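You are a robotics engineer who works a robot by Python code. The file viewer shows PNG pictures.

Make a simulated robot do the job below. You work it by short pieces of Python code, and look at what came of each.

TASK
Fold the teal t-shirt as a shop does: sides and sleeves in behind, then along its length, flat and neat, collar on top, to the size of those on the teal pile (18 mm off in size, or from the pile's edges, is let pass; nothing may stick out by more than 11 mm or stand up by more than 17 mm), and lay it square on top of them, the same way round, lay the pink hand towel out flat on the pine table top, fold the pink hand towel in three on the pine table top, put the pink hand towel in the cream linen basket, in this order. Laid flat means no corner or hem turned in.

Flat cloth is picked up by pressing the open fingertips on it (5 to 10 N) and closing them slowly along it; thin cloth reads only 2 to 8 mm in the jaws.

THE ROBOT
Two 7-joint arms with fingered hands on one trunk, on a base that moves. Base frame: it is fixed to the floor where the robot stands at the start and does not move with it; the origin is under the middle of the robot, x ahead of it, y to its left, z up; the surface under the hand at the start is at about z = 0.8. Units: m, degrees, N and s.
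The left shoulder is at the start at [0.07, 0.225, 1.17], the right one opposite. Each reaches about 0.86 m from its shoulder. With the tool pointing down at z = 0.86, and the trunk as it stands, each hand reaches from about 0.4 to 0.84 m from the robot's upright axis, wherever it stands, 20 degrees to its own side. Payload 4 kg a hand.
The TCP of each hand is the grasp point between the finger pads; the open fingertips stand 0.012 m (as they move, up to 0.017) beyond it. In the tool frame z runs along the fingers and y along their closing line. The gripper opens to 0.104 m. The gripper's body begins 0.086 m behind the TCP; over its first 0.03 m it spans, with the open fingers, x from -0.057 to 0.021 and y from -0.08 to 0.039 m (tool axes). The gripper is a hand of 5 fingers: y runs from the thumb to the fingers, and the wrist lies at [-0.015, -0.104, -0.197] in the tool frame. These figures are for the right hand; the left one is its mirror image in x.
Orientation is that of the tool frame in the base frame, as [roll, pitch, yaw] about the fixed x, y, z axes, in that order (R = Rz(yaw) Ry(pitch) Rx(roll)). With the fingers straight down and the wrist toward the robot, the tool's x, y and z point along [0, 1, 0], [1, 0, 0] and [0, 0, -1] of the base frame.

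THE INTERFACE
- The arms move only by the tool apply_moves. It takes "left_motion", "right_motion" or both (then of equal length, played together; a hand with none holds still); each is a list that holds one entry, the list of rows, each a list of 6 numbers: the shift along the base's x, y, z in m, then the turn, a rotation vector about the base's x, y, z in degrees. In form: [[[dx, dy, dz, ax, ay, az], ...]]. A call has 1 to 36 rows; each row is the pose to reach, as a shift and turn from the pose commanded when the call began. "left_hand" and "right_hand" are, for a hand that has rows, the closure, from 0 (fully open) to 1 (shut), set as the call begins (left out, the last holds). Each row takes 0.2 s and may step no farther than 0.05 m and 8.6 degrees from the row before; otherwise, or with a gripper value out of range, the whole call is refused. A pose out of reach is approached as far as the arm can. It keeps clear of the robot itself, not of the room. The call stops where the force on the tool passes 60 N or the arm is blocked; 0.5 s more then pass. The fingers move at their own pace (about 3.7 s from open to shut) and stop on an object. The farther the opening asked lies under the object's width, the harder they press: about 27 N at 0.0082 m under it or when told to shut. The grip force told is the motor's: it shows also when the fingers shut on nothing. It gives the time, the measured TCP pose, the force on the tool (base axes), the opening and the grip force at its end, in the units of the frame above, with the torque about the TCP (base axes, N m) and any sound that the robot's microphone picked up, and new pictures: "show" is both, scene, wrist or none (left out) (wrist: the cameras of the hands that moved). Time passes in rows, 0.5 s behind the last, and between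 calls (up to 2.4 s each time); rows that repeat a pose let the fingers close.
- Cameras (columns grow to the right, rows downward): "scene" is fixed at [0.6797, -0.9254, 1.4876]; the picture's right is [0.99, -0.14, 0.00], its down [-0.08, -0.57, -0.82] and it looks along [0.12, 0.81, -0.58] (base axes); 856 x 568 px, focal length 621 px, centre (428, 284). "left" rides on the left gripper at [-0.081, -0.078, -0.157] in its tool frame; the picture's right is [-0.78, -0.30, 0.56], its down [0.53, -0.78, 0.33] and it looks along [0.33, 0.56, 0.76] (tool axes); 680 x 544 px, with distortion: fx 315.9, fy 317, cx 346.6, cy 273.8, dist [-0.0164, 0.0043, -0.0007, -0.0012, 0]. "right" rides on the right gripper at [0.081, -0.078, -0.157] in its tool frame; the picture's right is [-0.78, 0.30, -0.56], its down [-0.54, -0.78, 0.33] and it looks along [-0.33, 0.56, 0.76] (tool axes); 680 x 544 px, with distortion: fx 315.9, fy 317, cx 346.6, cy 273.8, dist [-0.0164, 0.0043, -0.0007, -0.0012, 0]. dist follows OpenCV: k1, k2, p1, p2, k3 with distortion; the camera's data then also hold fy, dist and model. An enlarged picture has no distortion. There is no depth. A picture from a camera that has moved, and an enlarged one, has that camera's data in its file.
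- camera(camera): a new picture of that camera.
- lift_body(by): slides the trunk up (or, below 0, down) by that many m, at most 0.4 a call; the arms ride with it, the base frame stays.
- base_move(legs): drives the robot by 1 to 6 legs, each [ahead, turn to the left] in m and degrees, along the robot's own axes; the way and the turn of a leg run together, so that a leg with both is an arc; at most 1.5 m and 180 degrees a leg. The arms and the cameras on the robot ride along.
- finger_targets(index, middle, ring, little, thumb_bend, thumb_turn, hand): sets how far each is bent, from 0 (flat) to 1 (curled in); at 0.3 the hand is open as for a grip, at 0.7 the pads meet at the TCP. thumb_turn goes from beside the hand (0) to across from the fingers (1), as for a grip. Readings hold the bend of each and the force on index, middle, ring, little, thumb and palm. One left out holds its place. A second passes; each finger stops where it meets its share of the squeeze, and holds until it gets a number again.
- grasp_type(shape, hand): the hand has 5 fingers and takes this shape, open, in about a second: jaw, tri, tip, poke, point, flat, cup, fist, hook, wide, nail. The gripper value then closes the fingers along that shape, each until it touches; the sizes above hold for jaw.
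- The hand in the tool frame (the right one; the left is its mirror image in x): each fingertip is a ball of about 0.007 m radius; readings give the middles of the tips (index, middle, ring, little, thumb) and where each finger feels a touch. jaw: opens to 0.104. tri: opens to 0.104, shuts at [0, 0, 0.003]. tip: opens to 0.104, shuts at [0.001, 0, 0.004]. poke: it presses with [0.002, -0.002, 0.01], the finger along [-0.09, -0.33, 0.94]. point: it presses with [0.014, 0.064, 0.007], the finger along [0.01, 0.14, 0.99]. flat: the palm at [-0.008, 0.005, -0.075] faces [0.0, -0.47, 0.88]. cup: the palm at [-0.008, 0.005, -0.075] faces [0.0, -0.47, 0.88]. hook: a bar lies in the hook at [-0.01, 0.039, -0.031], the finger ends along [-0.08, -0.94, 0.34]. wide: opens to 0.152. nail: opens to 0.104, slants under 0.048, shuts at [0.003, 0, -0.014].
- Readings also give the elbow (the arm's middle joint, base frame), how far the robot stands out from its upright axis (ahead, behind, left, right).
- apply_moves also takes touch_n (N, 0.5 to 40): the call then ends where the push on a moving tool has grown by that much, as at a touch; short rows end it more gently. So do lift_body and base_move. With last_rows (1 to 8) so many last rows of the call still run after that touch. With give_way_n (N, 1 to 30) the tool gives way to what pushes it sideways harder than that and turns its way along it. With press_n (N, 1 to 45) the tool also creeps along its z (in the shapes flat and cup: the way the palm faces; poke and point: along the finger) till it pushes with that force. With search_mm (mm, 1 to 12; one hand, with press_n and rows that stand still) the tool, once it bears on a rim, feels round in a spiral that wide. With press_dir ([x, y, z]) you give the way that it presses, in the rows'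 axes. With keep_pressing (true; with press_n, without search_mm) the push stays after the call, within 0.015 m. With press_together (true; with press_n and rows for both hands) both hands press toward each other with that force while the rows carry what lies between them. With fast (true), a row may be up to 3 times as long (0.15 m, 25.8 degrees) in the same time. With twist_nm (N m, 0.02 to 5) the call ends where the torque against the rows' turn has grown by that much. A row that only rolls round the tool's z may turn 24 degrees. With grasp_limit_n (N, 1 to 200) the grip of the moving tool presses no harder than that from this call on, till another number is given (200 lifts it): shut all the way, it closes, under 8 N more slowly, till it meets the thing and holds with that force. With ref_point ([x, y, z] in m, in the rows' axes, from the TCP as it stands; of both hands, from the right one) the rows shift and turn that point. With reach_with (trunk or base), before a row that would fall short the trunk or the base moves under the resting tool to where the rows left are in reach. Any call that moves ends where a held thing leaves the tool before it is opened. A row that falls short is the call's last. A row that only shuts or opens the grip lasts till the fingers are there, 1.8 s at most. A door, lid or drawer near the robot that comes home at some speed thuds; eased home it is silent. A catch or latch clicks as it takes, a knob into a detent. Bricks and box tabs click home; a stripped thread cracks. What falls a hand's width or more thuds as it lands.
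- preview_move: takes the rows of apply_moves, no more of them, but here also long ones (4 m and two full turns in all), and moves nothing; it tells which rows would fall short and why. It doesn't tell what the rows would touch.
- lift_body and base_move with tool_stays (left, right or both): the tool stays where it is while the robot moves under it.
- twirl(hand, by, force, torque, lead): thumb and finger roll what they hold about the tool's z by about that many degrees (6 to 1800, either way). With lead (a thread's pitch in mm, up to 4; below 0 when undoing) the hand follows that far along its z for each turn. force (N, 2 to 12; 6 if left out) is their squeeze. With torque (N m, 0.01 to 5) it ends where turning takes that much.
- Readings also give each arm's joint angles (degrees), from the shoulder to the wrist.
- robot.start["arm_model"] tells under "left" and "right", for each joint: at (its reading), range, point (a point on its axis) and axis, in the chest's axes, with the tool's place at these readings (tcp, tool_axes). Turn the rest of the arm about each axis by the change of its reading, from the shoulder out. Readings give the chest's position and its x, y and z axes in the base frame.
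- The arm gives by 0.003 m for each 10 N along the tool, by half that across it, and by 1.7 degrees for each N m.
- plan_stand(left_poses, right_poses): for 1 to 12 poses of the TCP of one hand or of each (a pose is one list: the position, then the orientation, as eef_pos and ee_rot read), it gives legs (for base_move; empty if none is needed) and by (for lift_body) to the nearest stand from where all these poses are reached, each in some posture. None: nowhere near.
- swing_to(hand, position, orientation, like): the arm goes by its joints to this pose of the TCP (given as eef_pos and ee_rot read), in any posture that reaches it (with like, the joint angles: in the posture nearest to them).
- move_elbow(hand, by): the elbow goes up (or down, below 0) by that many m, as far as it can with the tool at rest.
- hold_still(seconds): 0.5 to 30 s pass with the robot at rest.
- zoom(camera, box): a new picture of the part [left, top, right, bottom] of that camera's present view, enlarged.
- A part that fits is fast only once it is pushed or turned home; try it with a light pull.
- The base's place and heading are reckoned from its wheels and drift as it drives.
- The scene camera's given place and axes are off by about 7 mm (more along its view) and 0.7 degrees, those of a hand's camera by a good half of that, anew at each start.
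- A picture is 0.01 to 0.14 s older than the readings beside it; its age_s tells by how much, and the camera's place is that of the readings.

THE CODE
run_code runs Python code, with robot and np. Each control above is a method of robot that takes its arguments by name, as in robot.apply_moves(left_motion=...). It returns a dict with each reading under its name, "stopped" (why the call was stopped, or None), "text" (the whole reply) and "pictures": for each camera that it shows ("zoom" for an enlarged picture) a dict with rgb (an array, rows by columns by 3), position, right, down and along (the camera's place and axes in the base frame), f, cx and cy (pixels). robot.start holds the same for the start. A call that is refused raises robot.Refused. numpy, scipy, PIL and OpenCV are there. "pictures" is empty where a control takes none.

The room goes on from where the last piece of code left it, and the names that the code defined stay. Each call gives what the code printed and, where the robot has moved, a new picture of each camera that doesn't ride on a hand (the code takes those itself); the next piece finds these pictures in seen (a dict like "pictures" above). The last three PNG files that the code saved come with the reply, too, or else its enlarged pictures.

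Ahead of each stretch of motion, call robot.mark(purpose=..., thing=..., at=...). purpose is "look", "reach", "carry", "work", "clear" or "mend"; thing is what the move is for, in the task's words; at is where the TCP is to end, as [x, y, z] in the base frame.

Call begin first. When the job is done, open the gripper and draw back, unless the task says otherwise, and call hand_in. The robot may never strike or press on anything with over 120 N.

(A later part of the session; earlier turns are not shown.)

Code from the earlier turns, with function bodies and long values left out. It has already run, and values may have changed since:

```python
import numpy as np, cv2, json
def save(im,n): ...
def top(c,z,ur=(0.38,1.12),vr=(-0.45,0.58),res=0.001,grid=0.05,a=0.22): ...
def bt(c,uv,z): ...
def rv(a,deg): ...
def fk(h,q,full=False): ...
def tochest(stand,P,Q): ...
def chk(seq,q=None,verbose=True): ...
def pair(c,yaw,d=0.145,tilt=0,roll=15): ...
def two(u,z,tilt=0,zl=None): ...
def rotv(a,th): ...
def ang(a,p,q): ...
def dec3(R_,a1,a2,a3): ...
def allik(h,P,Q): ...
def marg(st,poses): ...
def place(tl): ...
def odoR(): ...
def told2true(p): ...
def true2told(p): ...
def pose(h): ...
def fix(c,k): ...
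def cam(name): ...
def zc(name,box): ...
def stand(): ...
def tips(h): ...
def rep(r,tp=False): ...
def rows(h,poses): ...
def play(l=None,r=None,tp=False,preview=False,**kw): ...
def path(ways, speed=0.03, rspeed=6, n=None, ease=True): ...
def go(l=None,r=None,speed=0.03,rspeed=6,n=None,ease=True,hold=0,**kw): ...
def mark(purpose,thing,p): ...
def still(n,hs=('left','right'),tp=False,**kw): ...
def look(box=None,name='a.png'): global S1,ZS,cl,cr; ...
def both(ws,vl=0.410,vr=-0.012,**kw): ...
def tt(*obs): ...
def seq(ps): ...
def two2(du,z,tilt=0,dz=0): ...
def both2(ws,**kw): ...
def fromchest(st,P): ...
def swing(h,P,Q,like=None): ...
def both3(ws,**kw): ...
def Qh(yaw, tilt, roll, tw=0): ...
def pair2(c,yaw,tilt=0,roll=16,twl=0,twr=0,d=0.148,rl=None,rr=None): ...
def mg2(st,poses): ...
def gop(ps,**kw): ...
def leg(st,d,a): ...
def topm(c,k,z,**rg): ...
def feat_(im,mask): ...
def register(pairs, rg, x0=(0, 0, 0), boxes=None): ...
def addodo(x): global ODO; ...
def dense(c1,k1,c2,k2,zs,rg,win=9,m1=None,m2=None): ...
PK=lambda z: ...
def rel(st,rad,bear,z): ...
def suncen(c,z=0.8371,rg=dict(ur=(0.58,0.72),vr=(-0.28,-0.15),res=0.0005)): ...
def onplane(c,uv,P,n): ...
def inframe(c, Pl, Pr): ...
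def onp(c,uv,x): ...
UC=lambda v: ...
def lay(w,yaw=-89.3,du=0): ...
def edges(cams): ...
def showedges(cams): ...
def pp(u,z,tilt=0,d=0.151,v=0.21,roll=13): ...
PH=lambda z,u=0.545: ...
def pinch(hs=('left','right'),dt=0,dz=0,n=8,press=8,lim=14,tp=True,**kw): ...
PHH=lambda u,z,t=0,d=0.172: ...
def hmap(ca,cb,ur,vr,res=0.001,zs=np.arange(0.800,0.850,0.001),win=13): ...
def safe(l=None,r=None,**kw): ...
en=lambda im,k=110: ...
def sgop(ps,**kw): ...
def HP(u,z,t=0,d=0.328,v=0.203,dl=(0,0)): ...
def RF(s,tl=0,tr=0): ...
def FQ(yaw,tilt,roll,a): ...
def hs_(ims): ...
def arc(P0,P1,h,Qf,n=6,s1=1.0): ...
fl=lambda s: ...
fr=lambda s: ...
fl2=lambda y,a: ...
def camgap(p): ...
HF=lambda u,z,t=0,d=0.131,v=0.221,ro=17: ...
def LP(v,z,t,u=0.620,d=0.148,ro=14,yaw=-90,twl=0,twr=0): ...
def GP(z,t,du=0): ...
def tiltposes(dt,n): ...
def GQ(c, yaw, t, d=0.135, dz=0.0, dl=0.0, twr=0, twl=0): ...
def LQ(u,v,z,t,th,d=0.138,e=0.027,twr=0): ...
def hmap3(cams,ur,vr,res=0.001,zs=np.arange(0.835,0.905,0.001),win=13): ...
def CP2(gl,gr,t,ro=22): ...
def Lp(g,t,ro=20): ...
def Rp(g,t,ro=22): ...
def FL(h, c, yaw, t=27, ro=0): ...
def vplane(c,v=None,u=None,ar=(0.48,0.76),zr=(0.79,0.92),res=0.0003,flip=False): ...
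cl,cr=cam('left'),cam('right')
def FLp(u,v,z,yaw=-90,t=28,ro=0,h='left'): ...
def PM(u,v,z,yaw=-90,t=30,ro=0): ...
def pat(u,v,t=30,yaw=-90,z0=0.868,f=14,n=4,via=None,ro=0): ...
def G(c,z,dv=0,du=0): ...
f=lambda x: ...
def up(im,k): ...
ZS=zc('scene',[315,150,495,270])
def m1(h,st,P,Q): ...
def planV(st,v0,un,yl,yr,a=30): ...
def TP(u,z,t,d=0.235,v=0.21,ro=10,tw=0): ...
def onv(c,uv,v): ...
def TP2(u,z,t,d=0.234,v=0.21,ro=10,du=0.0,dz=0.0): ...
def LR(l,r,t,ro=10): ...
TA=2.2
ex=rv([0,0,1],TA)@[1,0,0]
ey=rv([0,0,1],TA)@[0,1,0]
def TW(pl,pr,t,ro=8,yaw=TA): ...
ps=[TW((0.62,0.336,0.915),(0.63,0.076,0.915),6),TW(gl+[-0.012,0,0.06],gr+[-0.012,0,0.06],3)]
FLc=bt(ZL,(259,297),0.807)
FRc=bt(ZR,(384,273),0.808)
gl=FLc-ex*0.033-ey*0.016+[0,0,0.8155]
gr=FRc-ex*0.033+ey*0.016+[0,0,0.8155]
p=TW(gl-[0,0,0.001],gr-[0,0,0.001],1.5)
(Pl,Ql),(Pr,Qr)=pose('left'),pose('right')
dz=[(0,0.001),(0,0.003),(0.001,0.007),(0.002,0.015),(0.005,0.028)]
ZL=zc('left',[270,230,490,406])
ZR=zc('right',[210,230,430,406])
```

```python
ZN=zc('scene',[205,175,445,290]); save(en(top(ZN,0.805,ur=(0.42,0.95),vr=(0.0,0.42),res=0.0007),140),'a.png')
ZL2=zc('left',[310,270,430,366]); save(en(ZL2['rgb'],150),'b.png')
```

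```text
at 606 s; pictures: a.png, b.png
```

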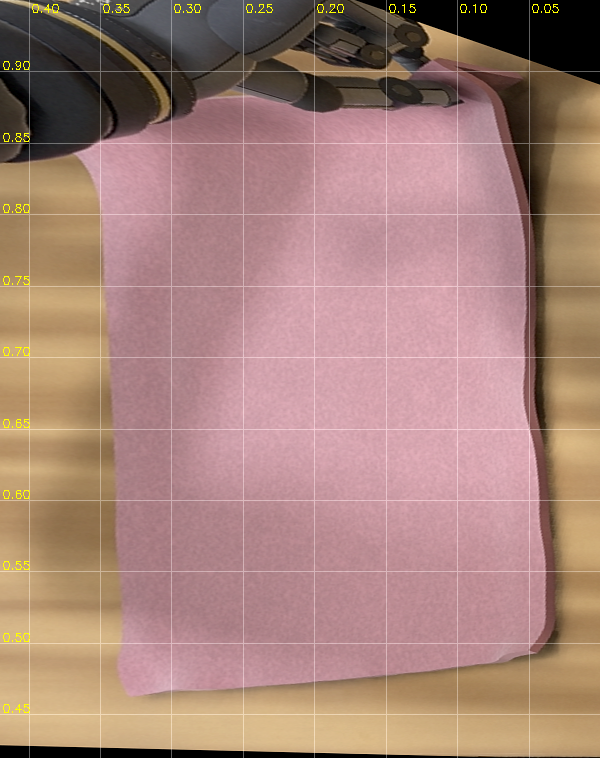

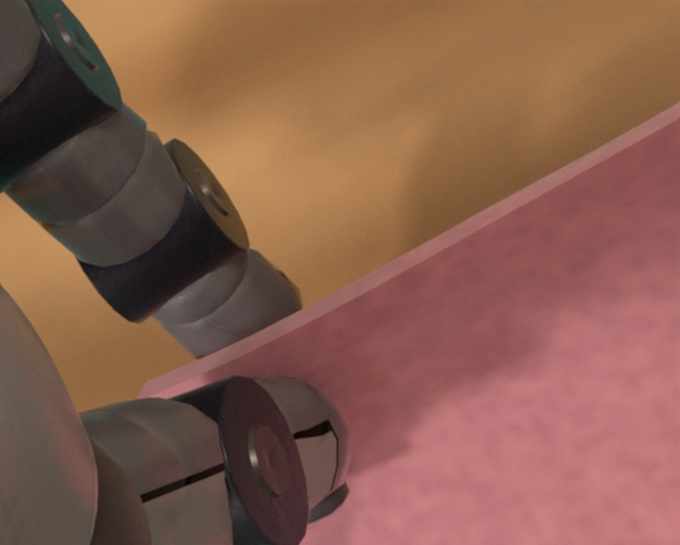

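```python
def FW(u,z,t,s,du=0.016): 
    return TW((u,0.3433+(0.333-0.3433)*s,z),(u+du,0.078+(0.068-0.078)*s,z-0.003),t,yaw=3)
ps=[FW(0.835,0.868,6,0.15),FW(0.78,0.893,14,0.42),FW(0.72,0.876,22,0.75),FW(0.671,0.836,28,1)]
sgop(ps,speed=0.018,tp=True)
look([205,165,445,290]); save(en(ZS['rgb'],130),'b.png')
```

```text
t 609.2 stopped None stand [0.214 0.205 0.23  1.313]
  l [0.6714 0.3325 0.836 ] y [0.88 0.05 0.47] z [ 0.47 -0.12 -0.88] F [2.1, 0.7, 1.5] w 0.0 g 17.6 ff [0.0, 0.0, 0.1, 0.0, 0.0, 0.1] q [-12  21 -33 106 -43 -36  70]
    tips [[0.6757, 0.3307, 0.8347], [0.6429, 0.3488, 0.8852], [0.6369, 0.3651, 0.888], [0.6347, 0.3773, 0.8896], [0.6607, 0.331, 0.8278]]
  r [0.6862 0.068  0.8326] y [0.88 0.04 0.47] z [ 0.46  0.16 -0.87] F [1.3, -0.3, -0.4] w 0.0092 g 18.2 ff [0.0, 0.0, 0.0, 0.0, 0.0, 0.1] q [  40   45 -101  105  -39  -60  119]
    tips [[0.6955, 0.0699, 0.8344], [0.6574, 0.0512, 0.8816], [0.6555, 0.0321, 0.8848], [0.6521, 0.0195, 0.8879], [0.6816, 0.0633, 0.8294]]
  > left joints allow a turn about the tool's z of: [130.0, -50.0]
  > right joints allow a turn about the tool's z of: [170.0, -110.0]
at 609 s; pictures: scene, a.png, b.png
```

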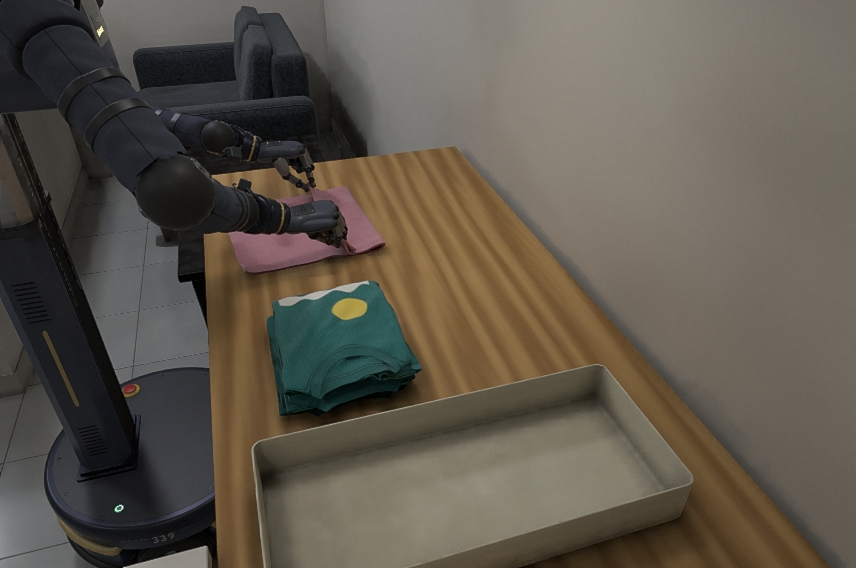

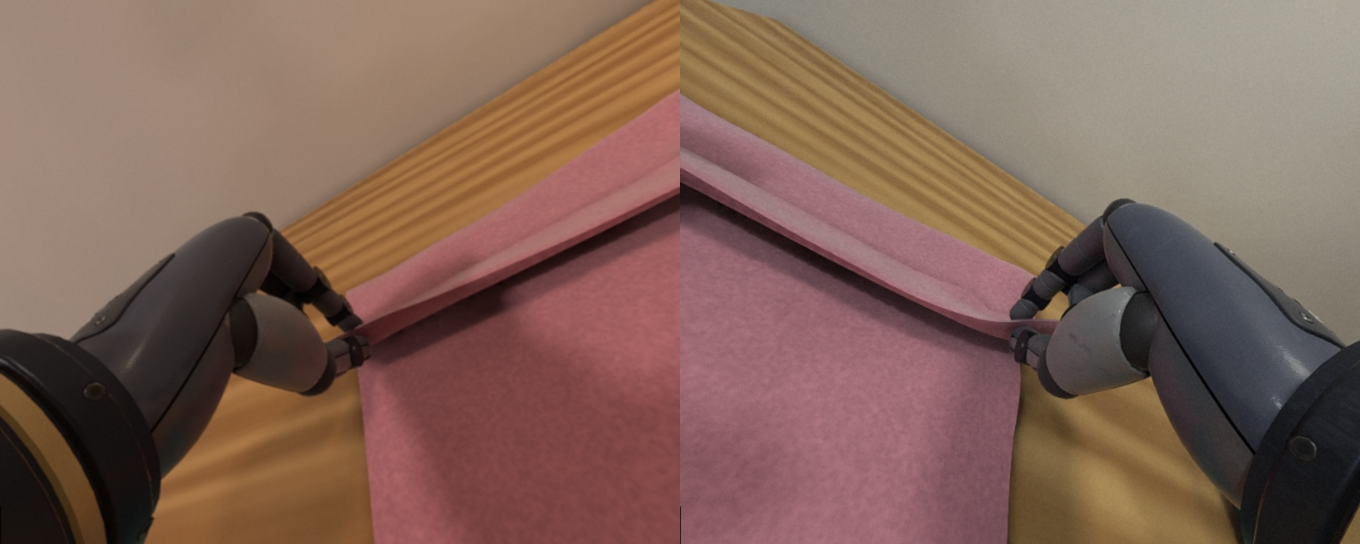

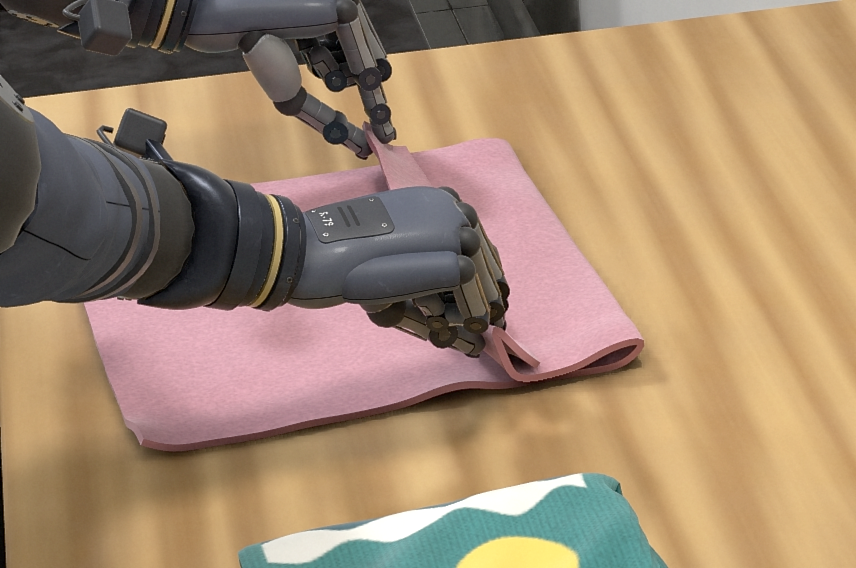

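```python
print('crest R',bt(ZS,(644,345),0.811),'crest L',bt(ZS,(510,142),0.815),'near R',bt(ZS,(143,443),0.808))
print('ridge R',onv(ZS,(495,328),0.048),'tip',onv(ZS,(538,365),0.048),'U bottom',onv(ZS,(525,380),0.048))
save(vplane(ZS,v=0.047,ar=(0.6,0.82),zr=(0.79,0.86),res=0.0002),'a.png')
```

```text
crest R [0.78   0.0557 0.811 ] crest L [0.7582 0.3301 0.815 ] near R [0.4949 0.041  0.808 ]
ridge R [0.6928 0.048  0.8421] tip [0.7157 0.048  0.8136] U bottom [0.7076 0.048  0.805 ]
at 609 s; pictures: a.png
```

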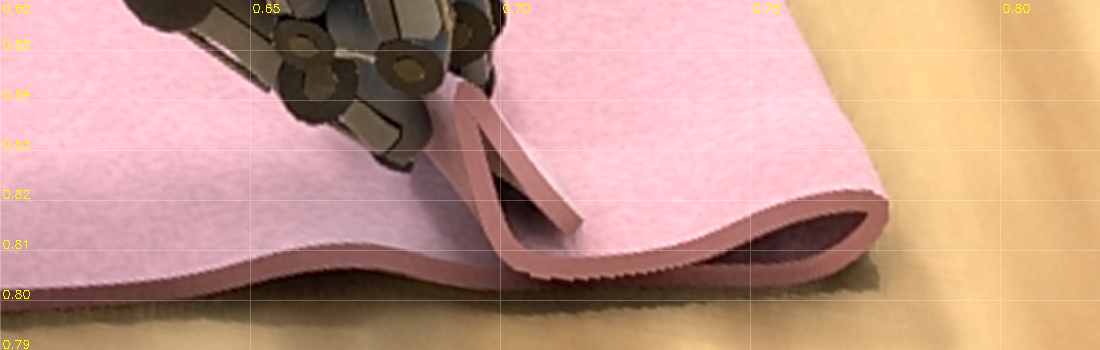

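```python
mark('clear','pink hand towel',(0.60,0.066,0.84))
still(1,left_hand=0.74,right_hand=0.74)
ps=[FW(0.650,0.831,21,1),FW(0.615,0.829,10,1),FW(0.585,0.832,6,1.05),FW(0.555,0.865,5,1.2)]
sgop(ps,speed=0.015)
look([205,165,445,290]); save(en(ZS['rgb'],130),'b.png')
```

```text
t 610.5 stopped None stand [0.214 0.205 0.23  1.313]
  l [0.6711 0.3325 0.8356] y [0.88 0.05 0.47] z [ 0.47 -0.12 -0.88] F [1.5, 1.2, 1.6] w 0.0294 g 0.1 ff [0.0, 0.0, 0.0, 0.0, 0.0, 0.0] q [-12  21 -33 106 -43 -36  70]
  r [0.6866 0.068  0.8327] y [0.88 0.04 0.47] z [ 0.46  0.16 -0.87] F [1.5, -0.6, -0.5] w 0.0277 g 0.1 ff [0.1, 0.0, 0.0, 0.0, 0.0, 0.0] q [  40   45 -101  105  -39  -60  119]
  > left joints allow a turn about the tool's z of: [130.0, -50.0]
  > right joints allow a turn about the tool's z of: [170.0, -110.0]
t 613.1 stopped None stand [0.214 0.205 0.23  1.313]
  l [0.5555 0.3315 0.8654] y [0.99 0.05 0.09] z [ 0.1  -0.13 -0.99] F [0.9, 1.4, 1.0] w 0.0294 g 0.1 ff [0.0, 0.1, 0.0, 0.0, 0.0, 0.0] q [-16  31 -38 129 -16 -65  57]
  r [0.5712 0.0654 0.8621] y [0.99 0.05 0.09] z [ 0.08  0.14 -0.99] F [-0.5, -0.2, -1.4] w 0.0277 g 0.0 ff [0.0, 0.0, 0.0, 0.0, 0.0, 0.1] q [  45   54 -105  128  -11  -67  105]
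  > left joints allow a turn about the tool's z of: [310.0, -70.0]
  > right joints allow a turn about the tool's z of: [90.0, -330.0]
at 613 s; pictures: scene, a.png, b.png
```

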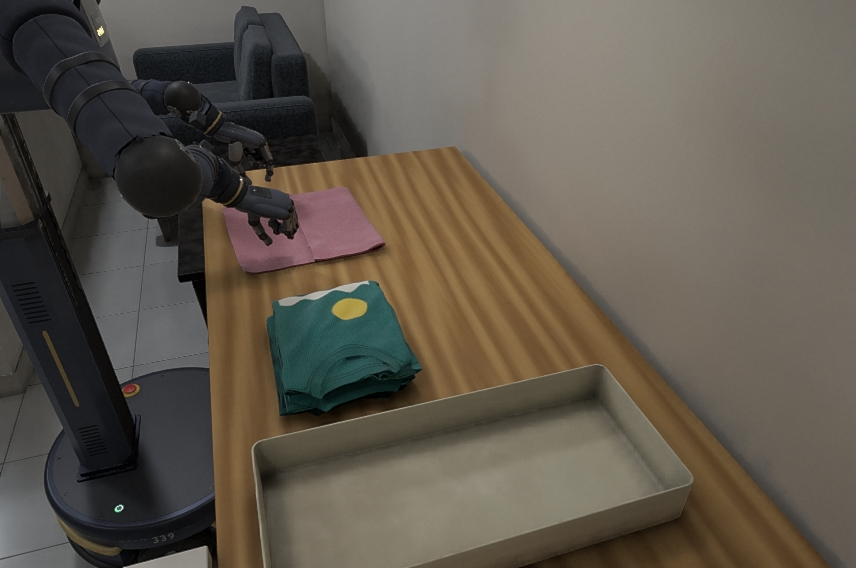

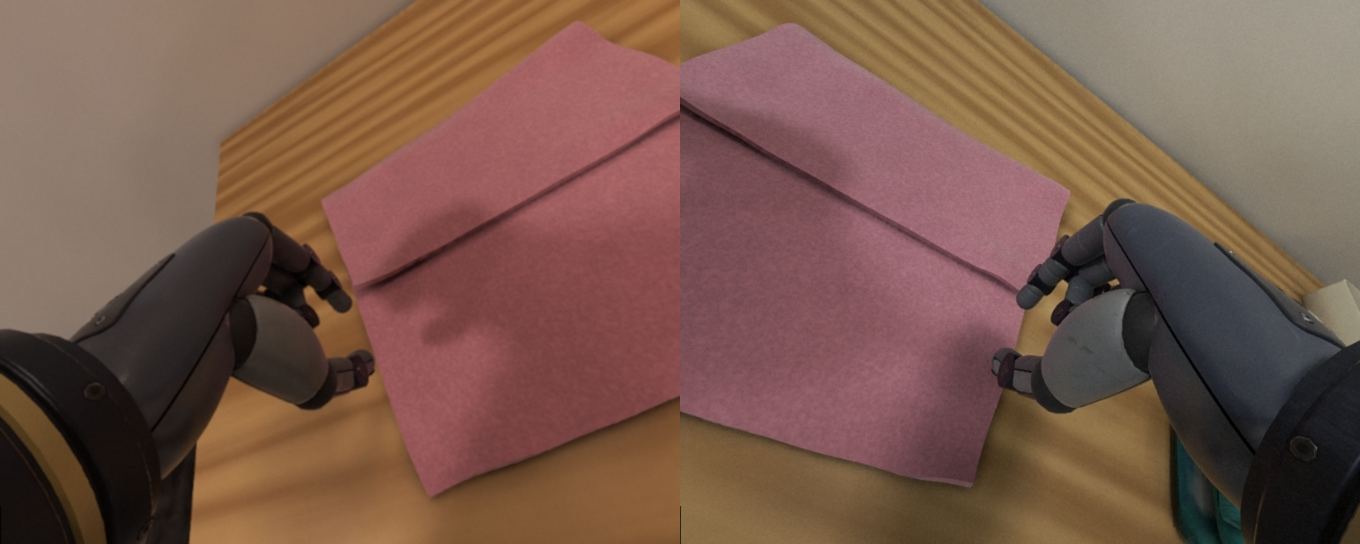

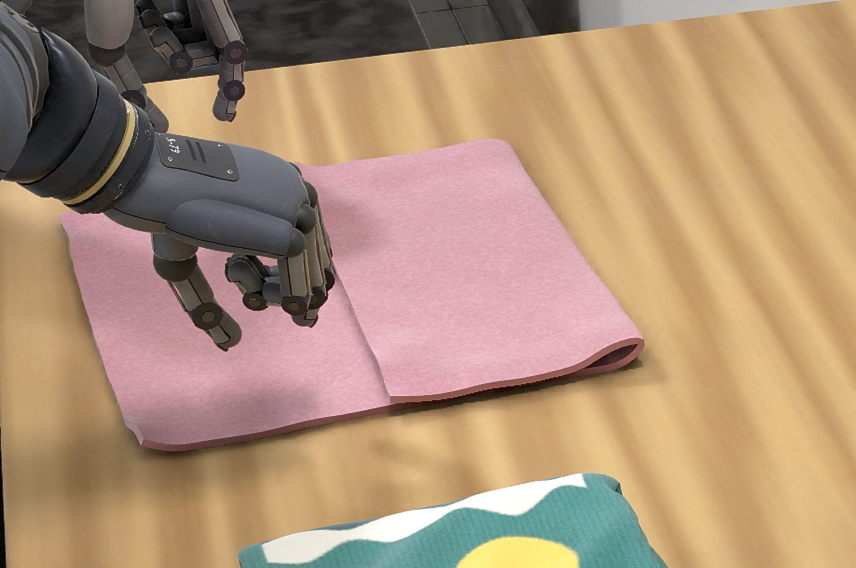

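```python
import inspect
print(pose('left')[0],pose('right')[0],stand())
look([205,165,445,290])
```

```text
[0.55547545 0.33147043 0.8654    ] [0.5712162  0.06535993 0.8621    ] (0.21440828039984752, 0.20536238258146788, 0.2304734561384222, 1.3126)
at 613 s; pictures: a.png, b.png
```

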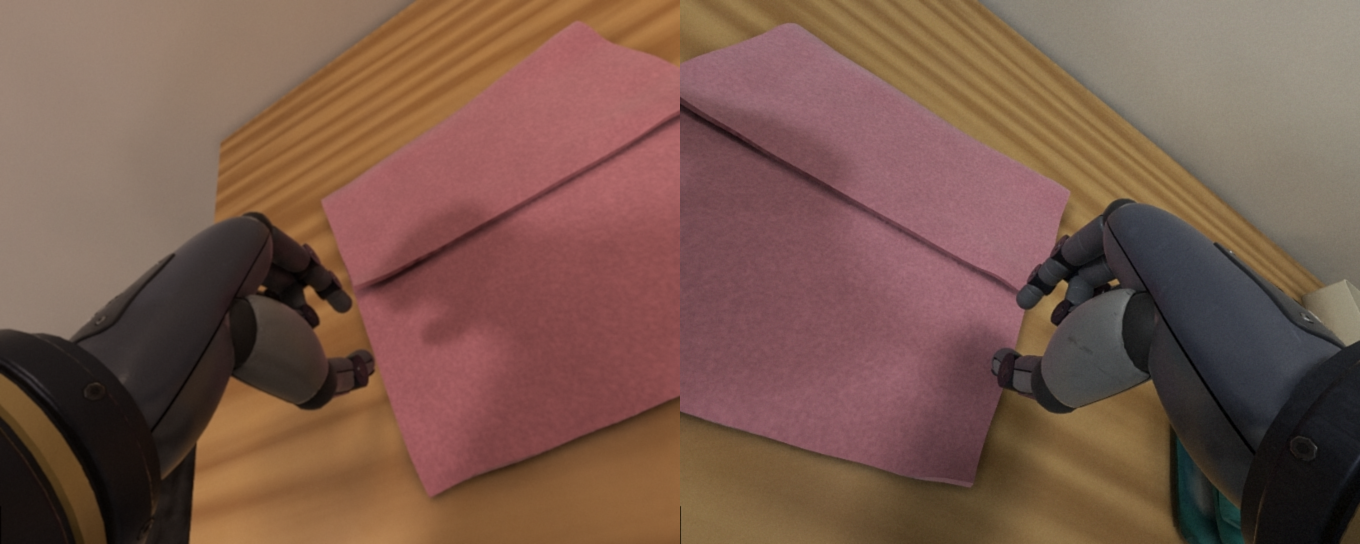

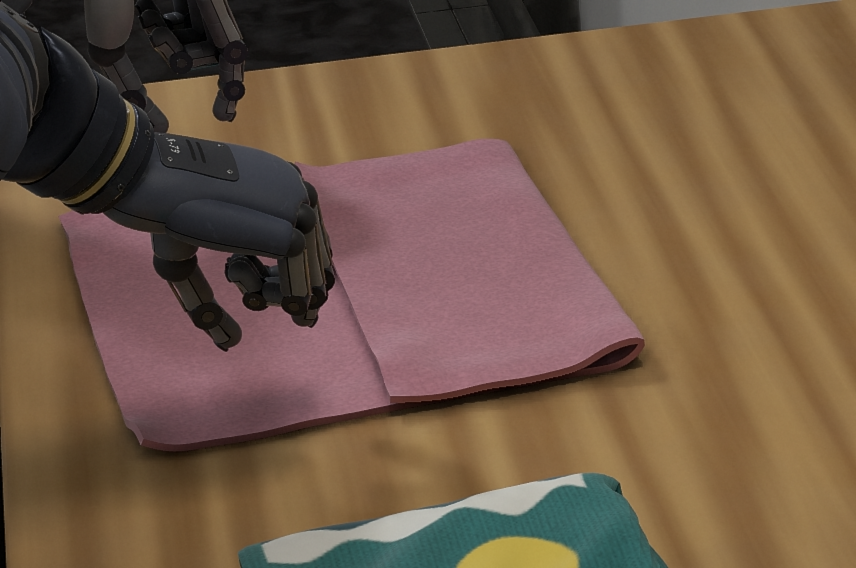

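```python
import dis,io,contextlib
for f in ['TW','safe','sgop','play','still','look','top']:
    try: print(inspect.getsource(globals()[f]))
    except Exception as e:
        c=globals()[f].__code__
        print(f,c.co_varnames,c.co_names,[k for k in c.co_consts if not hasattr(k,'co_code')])
print(TW([0.5,0.3,0.82],[0.5,0.06,0.82],1.5))
a=top(cl,0.806,ur=(0.43,0.82),vr=(0.0,0.38),res=0.0005,grid=0.02)
b=top(cr,0.806,ur=(0.43,0.82),vr=(0.0,0.38),res=0.0005,grid=0.02)
print(type(a),getattr(a,'shape',None))
save(hs_([a,b]) if False else np.hstack([np.array(a),np.array(b)]),'a.png') if True else None
```

```text
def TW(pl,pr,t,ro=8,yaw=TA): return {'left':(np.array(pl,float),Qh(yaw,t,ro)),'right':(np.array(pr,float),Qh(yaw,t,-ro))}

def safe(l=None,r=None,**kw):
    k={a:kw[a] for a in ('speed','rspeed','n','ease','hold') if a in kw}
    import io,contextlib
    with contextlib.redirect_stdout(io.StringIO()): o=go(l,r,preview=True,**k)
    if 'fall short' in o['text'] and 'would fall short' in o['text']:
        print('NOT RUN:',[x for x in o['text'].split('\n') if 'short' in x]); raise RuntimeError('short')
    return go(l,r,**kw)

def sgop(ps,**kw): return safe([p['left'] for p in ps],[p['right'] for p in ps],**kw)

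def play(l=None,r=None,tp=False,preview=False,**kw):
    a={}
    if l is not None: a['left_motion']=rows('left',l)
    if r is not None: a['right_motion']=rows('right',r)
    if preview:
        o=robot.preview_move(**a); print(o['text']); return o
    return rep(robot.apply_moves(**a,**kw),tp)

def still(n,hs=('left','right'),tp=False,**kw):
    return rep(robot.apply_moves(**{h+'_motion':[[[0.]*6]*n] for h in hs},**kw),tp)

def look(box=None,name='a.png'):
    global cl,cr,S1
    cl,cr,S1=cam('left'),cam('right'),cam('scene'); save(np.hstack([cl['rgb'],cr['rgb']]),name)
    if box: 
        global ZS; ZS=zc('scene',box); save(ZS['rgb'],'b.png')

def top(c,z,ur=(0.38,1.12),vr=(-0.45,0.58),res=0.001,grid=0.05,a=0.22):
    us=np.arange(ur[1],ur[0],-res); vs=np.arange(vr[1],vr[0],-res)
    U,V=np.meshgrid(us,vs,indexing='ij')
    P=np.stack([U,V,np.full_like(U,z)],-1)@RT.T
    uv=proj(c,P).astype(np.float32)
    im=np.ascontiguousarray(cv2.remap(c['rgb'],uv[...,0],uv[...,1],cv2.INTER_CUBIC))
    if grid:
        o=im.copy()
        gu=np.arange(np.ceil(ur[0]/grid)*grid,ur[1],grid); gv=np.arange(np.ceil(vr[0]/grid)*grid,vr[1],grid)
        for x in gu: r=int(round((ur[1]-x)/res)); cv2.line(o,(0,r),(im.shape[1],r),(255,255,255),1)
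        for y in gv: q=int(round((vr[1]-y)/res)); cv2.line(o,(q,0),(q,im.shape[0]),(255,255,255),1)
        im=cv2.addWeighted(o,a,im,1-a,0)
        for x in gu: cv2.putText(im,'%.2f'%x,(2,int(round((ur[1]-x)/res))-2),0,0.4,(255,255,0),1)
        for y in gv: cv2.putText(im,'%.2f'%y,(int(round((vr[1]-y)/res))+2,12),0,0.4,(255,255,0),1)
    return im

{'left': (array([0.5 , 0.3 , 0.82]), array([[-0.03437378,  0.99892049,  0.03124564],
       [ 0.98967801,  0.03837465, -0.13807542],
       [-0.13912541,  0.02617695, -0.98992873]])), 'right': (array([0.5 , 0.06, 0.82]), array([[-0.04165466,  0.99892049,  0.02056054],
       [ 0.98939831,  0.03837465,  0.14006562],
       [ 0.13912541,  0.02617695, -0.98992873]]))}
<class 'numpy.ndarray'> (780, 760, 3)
at 613 s; pictures: a.png
```

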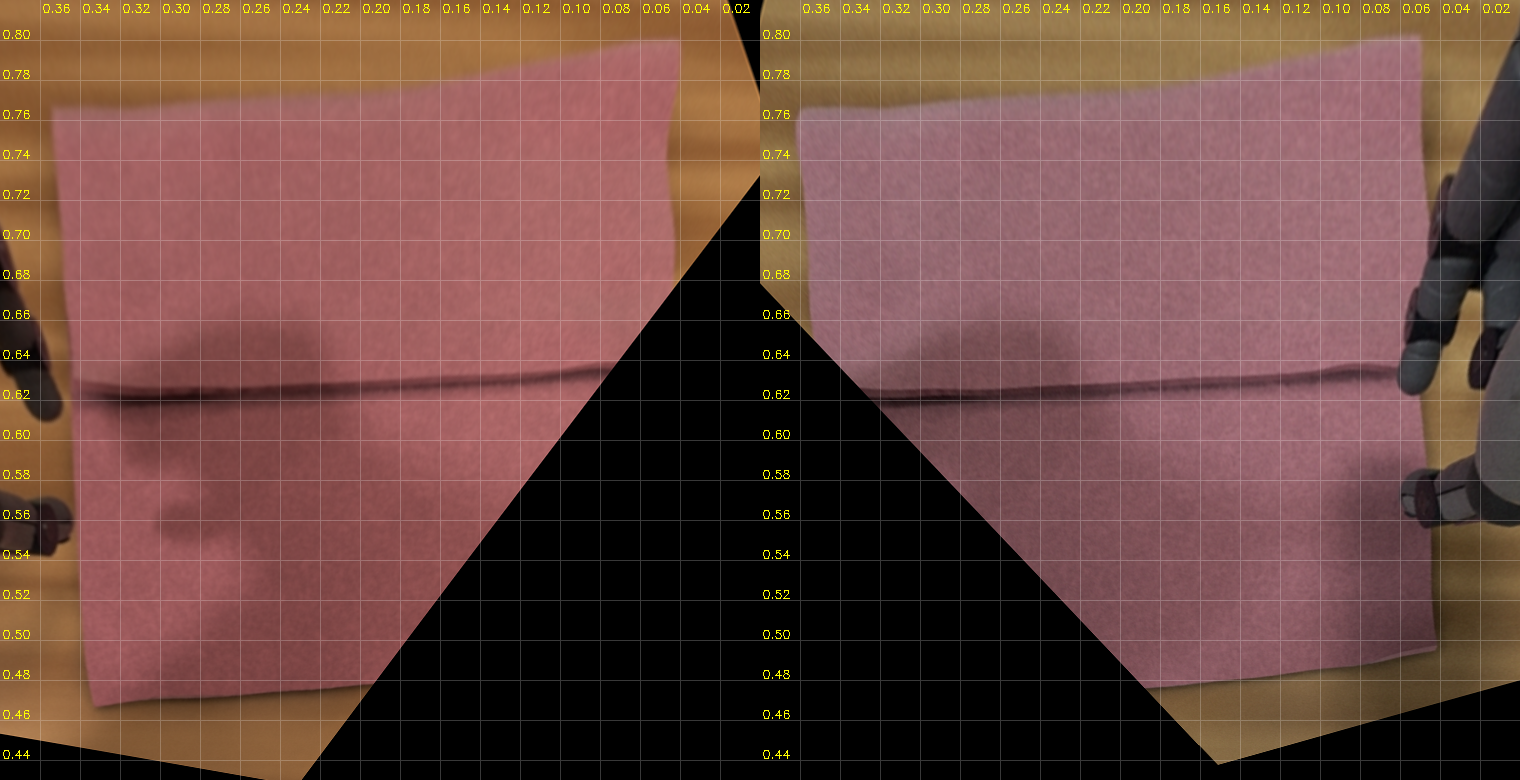

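```python
print(tips('left'),tips('right'))
```

```text
[[0.57683528 0.33207191 0.86344664]
 [0.54634125 0.34606738 0.91121589]
 [0.54266305 0.36317914 0.91628232]
 [0.54045321 0.37427369 0.91975902]
 [0.53305695 0.32996045 0.85956723]] [[0.59228028 0.06726173 0.86050379]
 [0.56350476 0.04999333 0.90656236]
 [0.56140815 0.03238985 0.9120242 ]
 [0.56100158 0.02075153 0.91758876]
 [0.55084083 0.06475841 0.85765676]]
at 613 s; pictures: none, as the robot has not moved
```

```python
PL=np.array([0.502,0.320,0.8185]); PR=np.array([0.524,0.0605,0.8185])
mark('reach','pink hand towel, near corners',PR)
sgop([TW(PL+[0.012,0.002,0.024],PR+[0.012,0.001,0.024],2.5,yaw=3.5),TW(PL,PR,1.5,yaw=4)],speed=0.016,left_hand=0.61,right_hand=0.61,tp=True)
look([205,165,445,290])
zl=zc('left',[250,230,470,430]); zr=zc('right',[210,230,430,430]); save(np.hstack([zl['rgb'],zr['rgb']]),'a.png')
```

```text
t 615.0 stopped None stand [0.214 0.205 0.23  1.312]
  l [0.5019 0.3197 0.8186] y [1.   0.07 0.03] z [ 0.04 -0.14 -0.99] F [1.2, 0.6, 1.4] w 0.0406 g 0.0 ff [0.1, 0.0, 0.0, 0.0, 0.0, 0.0] q [-24  29 -40 125 -24 -60  62]
    tips [[0.5291, 0.3212, 0.8156], [0.4949, 0.3343, 0.864], [0.4916, 0.3518, 0.8699], [0.4894, 0.3629, 0.8734], [0.4747, 0.3173, 0.815]]
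  r [0.5244 0.0609 0.8183] y [1.   0.08 0.02] z [ 0.01  0.14 -0.99] F [0.2, -0.9, -0.5] w 0.0409 g 0.0 ff [0.0, 0.0, 0.0, 0.0, 0.1, 0.0] q [  40   53 -108  125  -16  -64  108]
    tips [[0.5524, 0.0635, 0.8162], [0.5201, 0.0457, 0.8633], [0.5189, 0.0281, 0.869], [0.5192, 0.0165, 0.8746], [0.4962, 0.0593, 0.8148]]
  > left joints allow a turn about the tool's z of: [90.0, -60.0]
  > right joints allow a turn about the tool's z of: [90.0, -320.0]
at 615 s; pictures: scene, b.png, a.png
```

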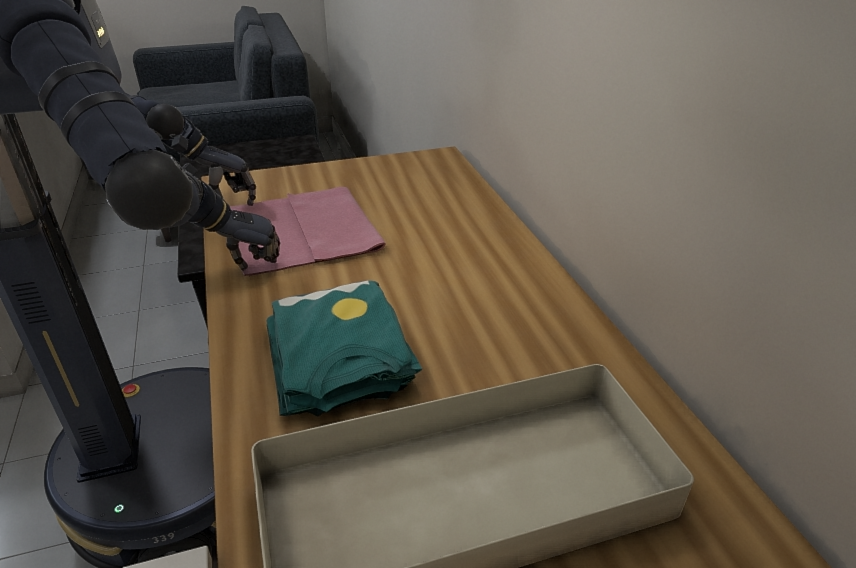

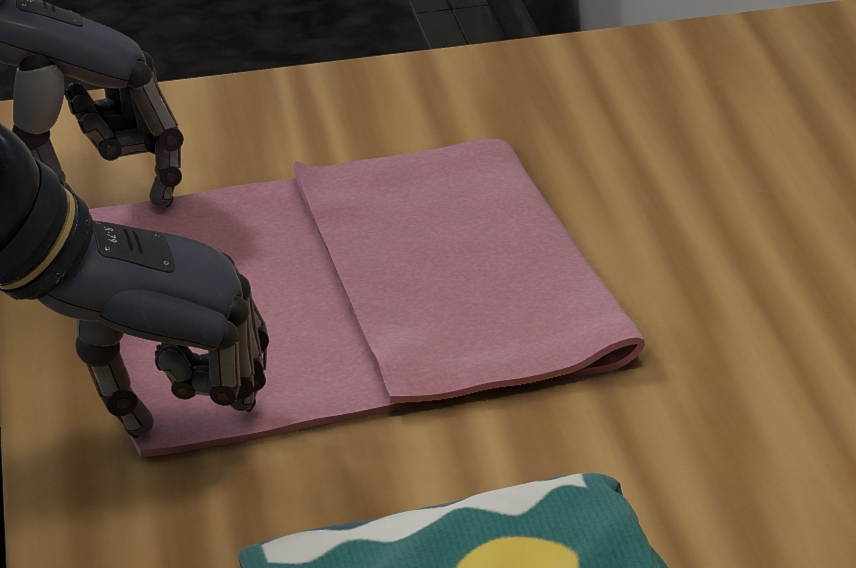

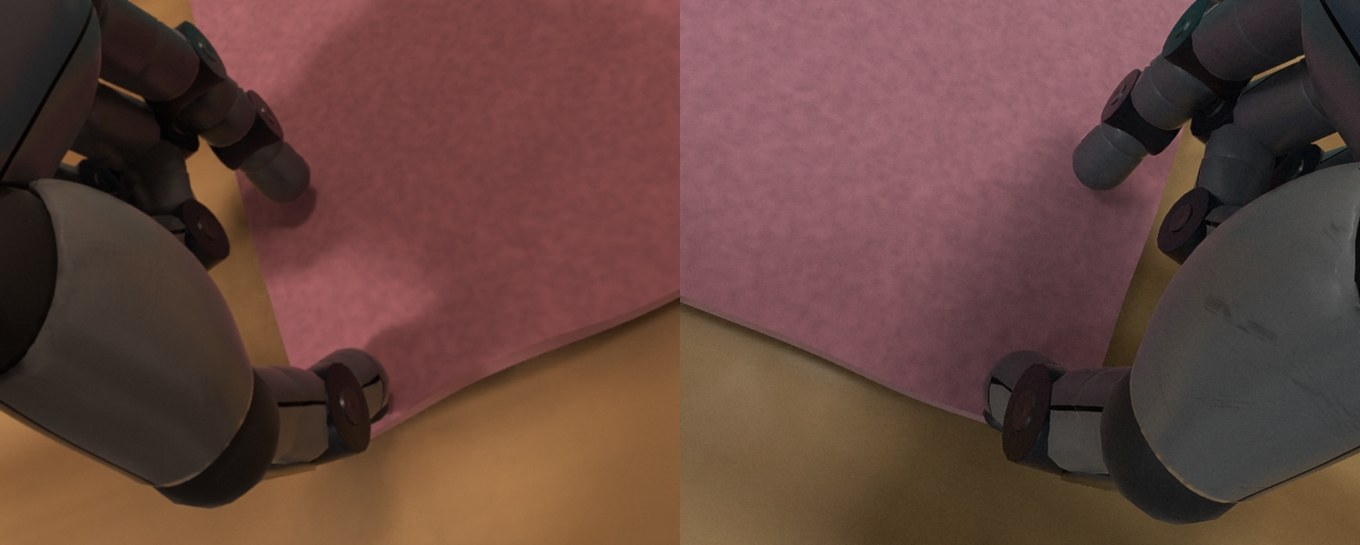

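```python
mark('work','pink hand towel, pinch near corners',PR)
p=TW(PL+[0,0,-0.003],PR+[0,0,-0.003],1.5,yaw=4)
play([p['left']]*4,[p['right']]*4,press_n=9,press_dir=[0,0,-1])
still(3,left_hand=1,right_hand=1,grasp_limit_n=18,press_n=9,press_dir=[0,0,-1],tp=True)
look([205,165,445,290])
zl=zc('left',[250,230,470,430]); zr=zc('right',[210,230,430,430]); save(np.hstack([zl['rgb'],zr['rgb']]),'a.png')
```

```text
t 615.9 stopped None stand [0.214 0.205 0.23  1.312]
  l [0.5022 0.3196 0.8144] y [1.   0.06 0.02] z [ 0.03 -0.14 -0.99] F [0.6, 1.2, 10.7] w 0.0406 g 0.0 ff [0.0, 0.1, 0.0, 0.0, 0.1, 0.1] q [-23  29 -40 124 -23 -60  61]
  r [0.5238 0.061  0.8142] y [1.   0.07 0.02] z [ 0.01  0.14 -0.99] F [-0.1, -1.5, 9.7] w 0.0412 g 0.1 ff [0.0, 0.0, 0.0, 0.0, 0.1, 0.0] q [  39   53 -108  124  -16  -64  108]
  > left joints allow a turn about the tool's z of: [90.0, -60.0]
  > right joints allow a turn about the tool's z of: [100.0, -320.0]
t 619.0 stopped None stand [0.214 0.205 0.23  1.312]
  l [0.5031 0.3198 0.8152] y [1.   0.06 0.03] z [ 0.03 -0.14 -0.99] F [2.8, 0.3, 8.1] w 0.0 g 17.6 ff [0.1, 0.0, 0.0, 0.0, 0.0, 0.0] q [-23  29 -40 124 -23 -60  61]
    tips [[0.5084, 0.3181, 0.8115], [0.4972, 0.3363, 0.8703], [0.4937, 0.3526, 0.8748], [0.492, 0.3645, 0.8782], [0.4925, 0.318, 0.811]]
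  r [0.5233 0.0614 0.8135] y [1.   0.07 0.02] z [ 0.01  0.15 -0.99] F [-1.0, -1.6, 9.5] w 0.0 g 18.2 ff [0.1, 0.0, 0.0, 0.1, 0.0, 0.1] q [  39   53 -108  124  -16  -64  108]
    tips [[0.5203, 0.0642, 0.8112], [0.5193, 0.044, 0.8681], [0.5181, 0.027, 0.871], [0.5179, 0.0157, 0.8765], [0.5026, 0.0615, 0.8114]]
  > left joints allow a turn about the tool's z of: [90.0, -60.0]
  > right joints allow a turn about the tool's z of: [100.0, -320.0]
at 619 s; pictures: scene, b.png, a.png
```

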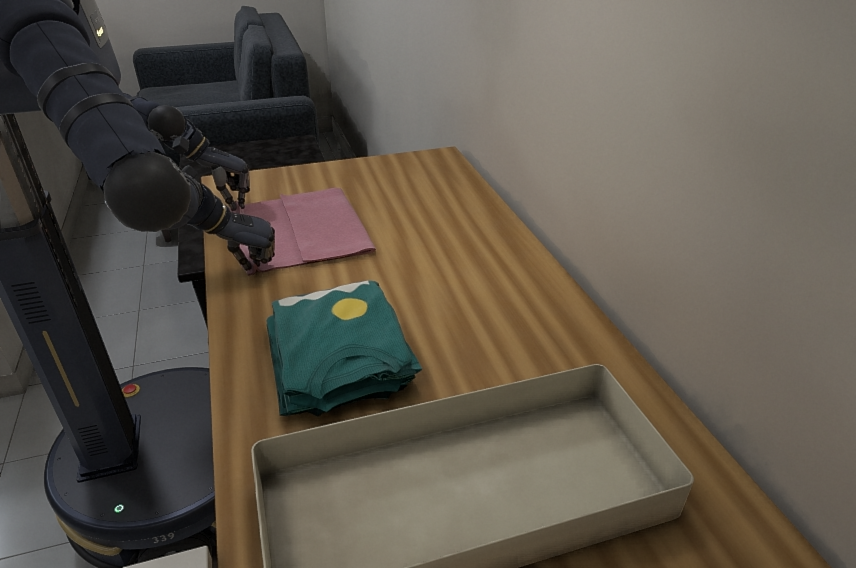

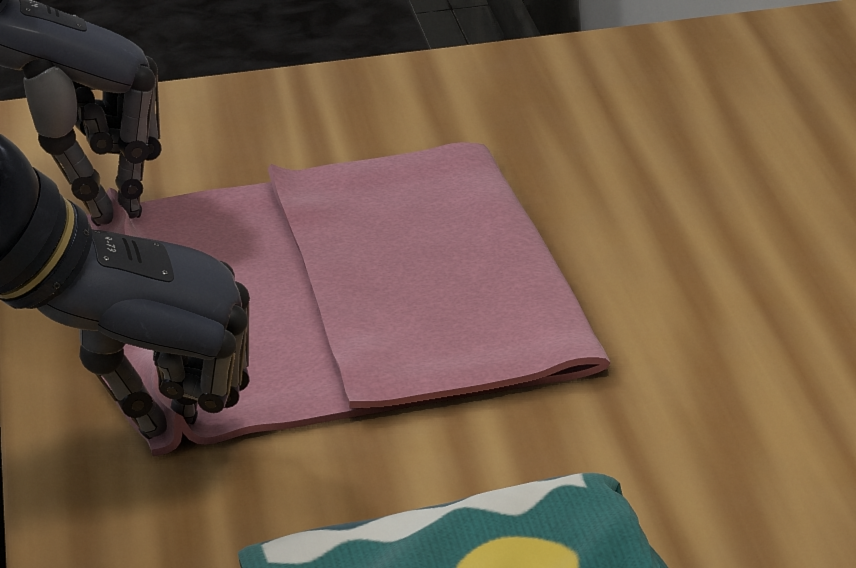

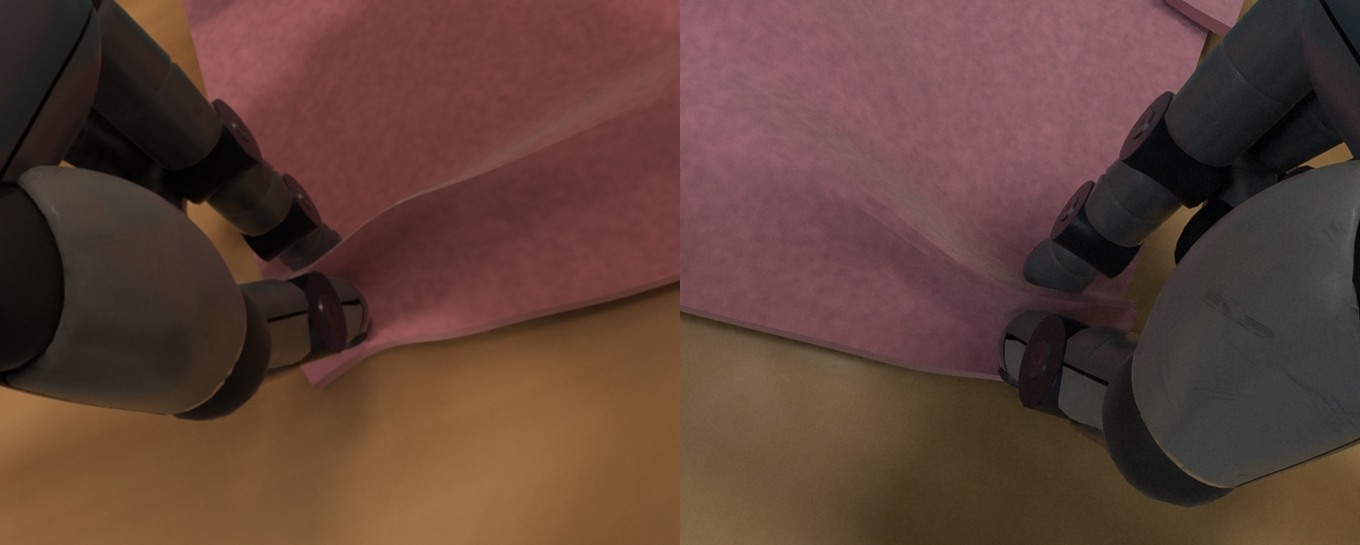

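```python
for n_,uv,z in [('hemR',(349,403),0.810),('hemL',(271,166),0.812),('crestR',(609,364),0.808),('crestL',(488,146),0.812),('pinchR',(184,420),0.82),('cornerR',(152,452),0.805)]:
    print(n_,np.round(bt(ZS,uv,z),4))
a=top(cl,0.809,ur=(0.43,0.82),vr=(0.0,0.38),res=0.0005,grid=0.02)
b=top(cr,0.809,ur=(0.43,0.82),vr=(0.0,0.38),res=0.0005,grid=0.02)
save(np.hstack([a,b]),'a.png')
save(vplane(ZS,v=0.05,ar=(0.46,0.80),zr=(0.79,0.85),res=0.00025),'b.png')
```

```text
hemR [0.6074 0.0452 0.81  ]
hemL [0.6006 0.3468 0.812 ]
crestR [0.7566 0.0461 0.808 ]
crestL [0.7438 0.3345 0.812 ]
pinchR [0.5183 0.0386 0.82  ]
cornerR [0.4988 0.0353 0.805 ]
at 619 s; pictures: a.png, b.png
```

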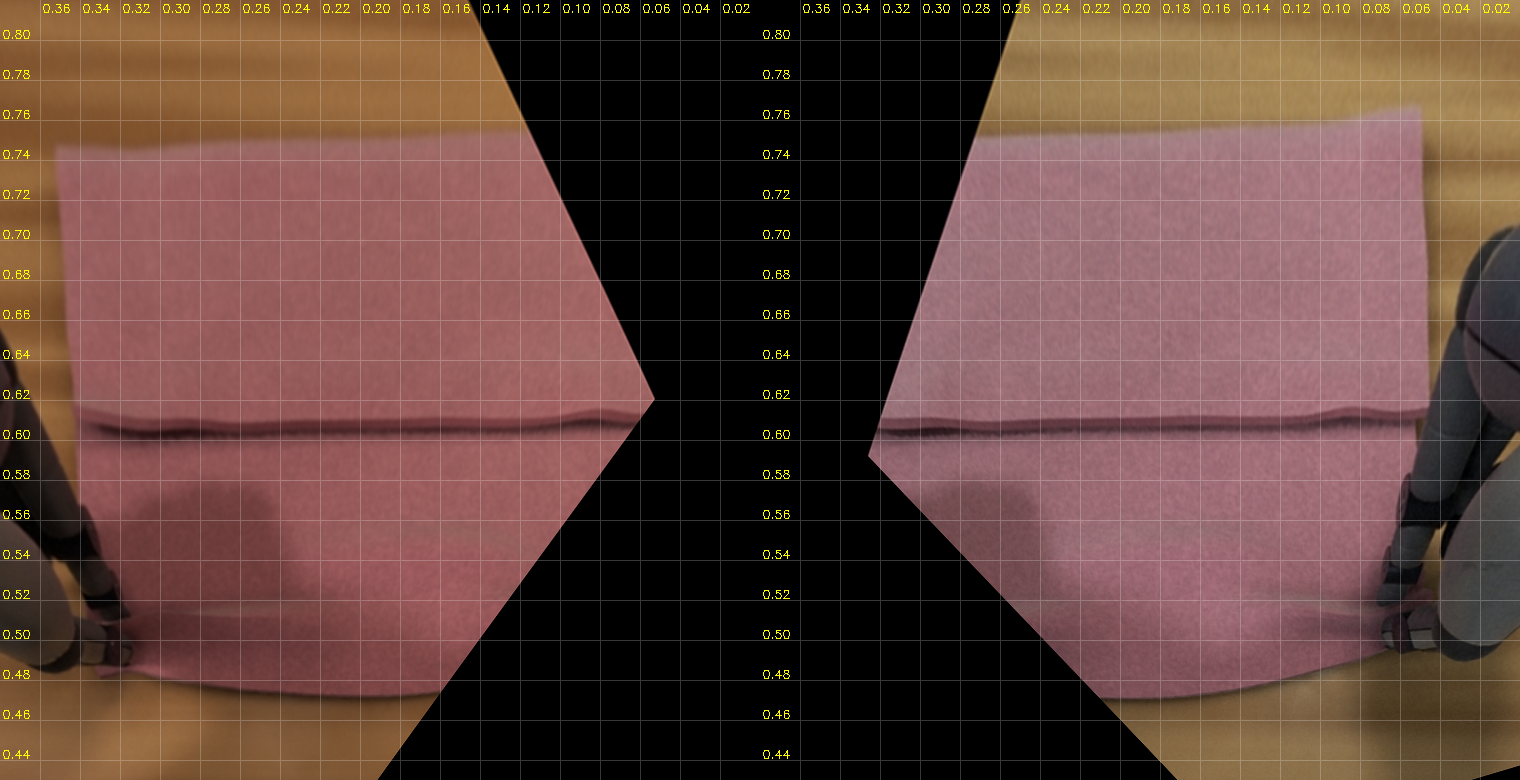

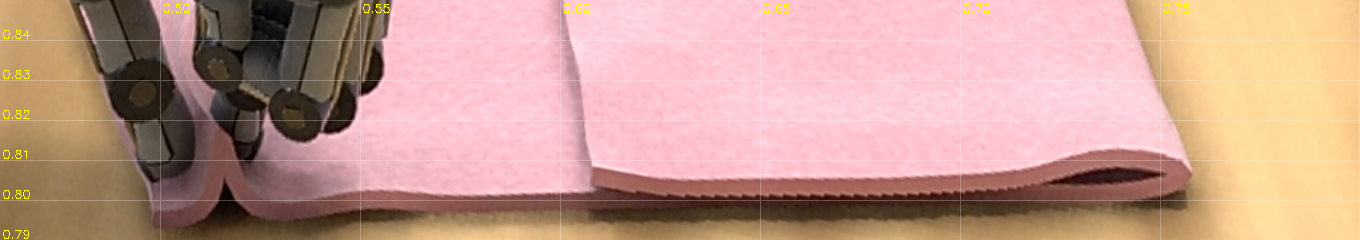

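```python
L0=pose('left')[0].copy(); R0=pose('right')[0].copy()
def F2(du,z,t,yaw=None):
    s=np.clip(du/0.19,0,1.3)
    return TW([L0[0]+du,L0[1]+0.007*s,z+0.0005],[R0[0]+du-0.011*min(s,1),R0[1]+0.0065*s,z-0.0005],t,yaw=(4-2*min(s,1)) if yaw is None else yaw)
lift=[F2(d,0.8143+z,t) for d,z,t in[(0,0.001,1.5),(0,0.003,1.5),(0.0005,0.007,1.2),(0.002,0.015,0.5),(0.007,0.027,-1),(0.015,0.040,-3),(0.027,0.053,-5.5),(0.043,0.064,-8),(0.061,0.072,-11),(0.080,0.077,-14),(0.099,0.078,-17),(0.118,0.075,-20),(0.135,0.069,-22.5),(0.149,0.061,-24.5),(0.160,0.053,-26),(0.168,0.046,-27.3),(0.172,0.042,-28)]]
o=play([p['left'] for p in lift],[p['right'] for p in lift],preview=True)
for d,z,t in[(0.195,0.84,-28),(0.26,0.83,-28),(0.27,0.88,-15)]:
    p=F2(d,z,t); print(mg2(stand(),p),camgap(p))
```

```text
every row is in reach
left fingertips at the last pose, as now bent (base frame): [[0.613, 0.415, 0.847], [0.629, 0.437, 0.903], [0.626, 0.453, 0.908], [0.625, 0.465, 0.912], [0.599, 0.412, 0.854]]
right fingertips at the last pose, as now bent (base frame): [[0.66, 0.164, 0.852], [0.688, 0.149, 0.902], [0.692, 0.133, 0.907], [0.695, 0.122, 0.911], [0.645, 0.159, 0.859]]
[52, 53] 0.1422749545685051
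[50, 51] 0.14241170613000448
[56, 58] 0.14241170613000445
at 619 s; pictures: scene
```

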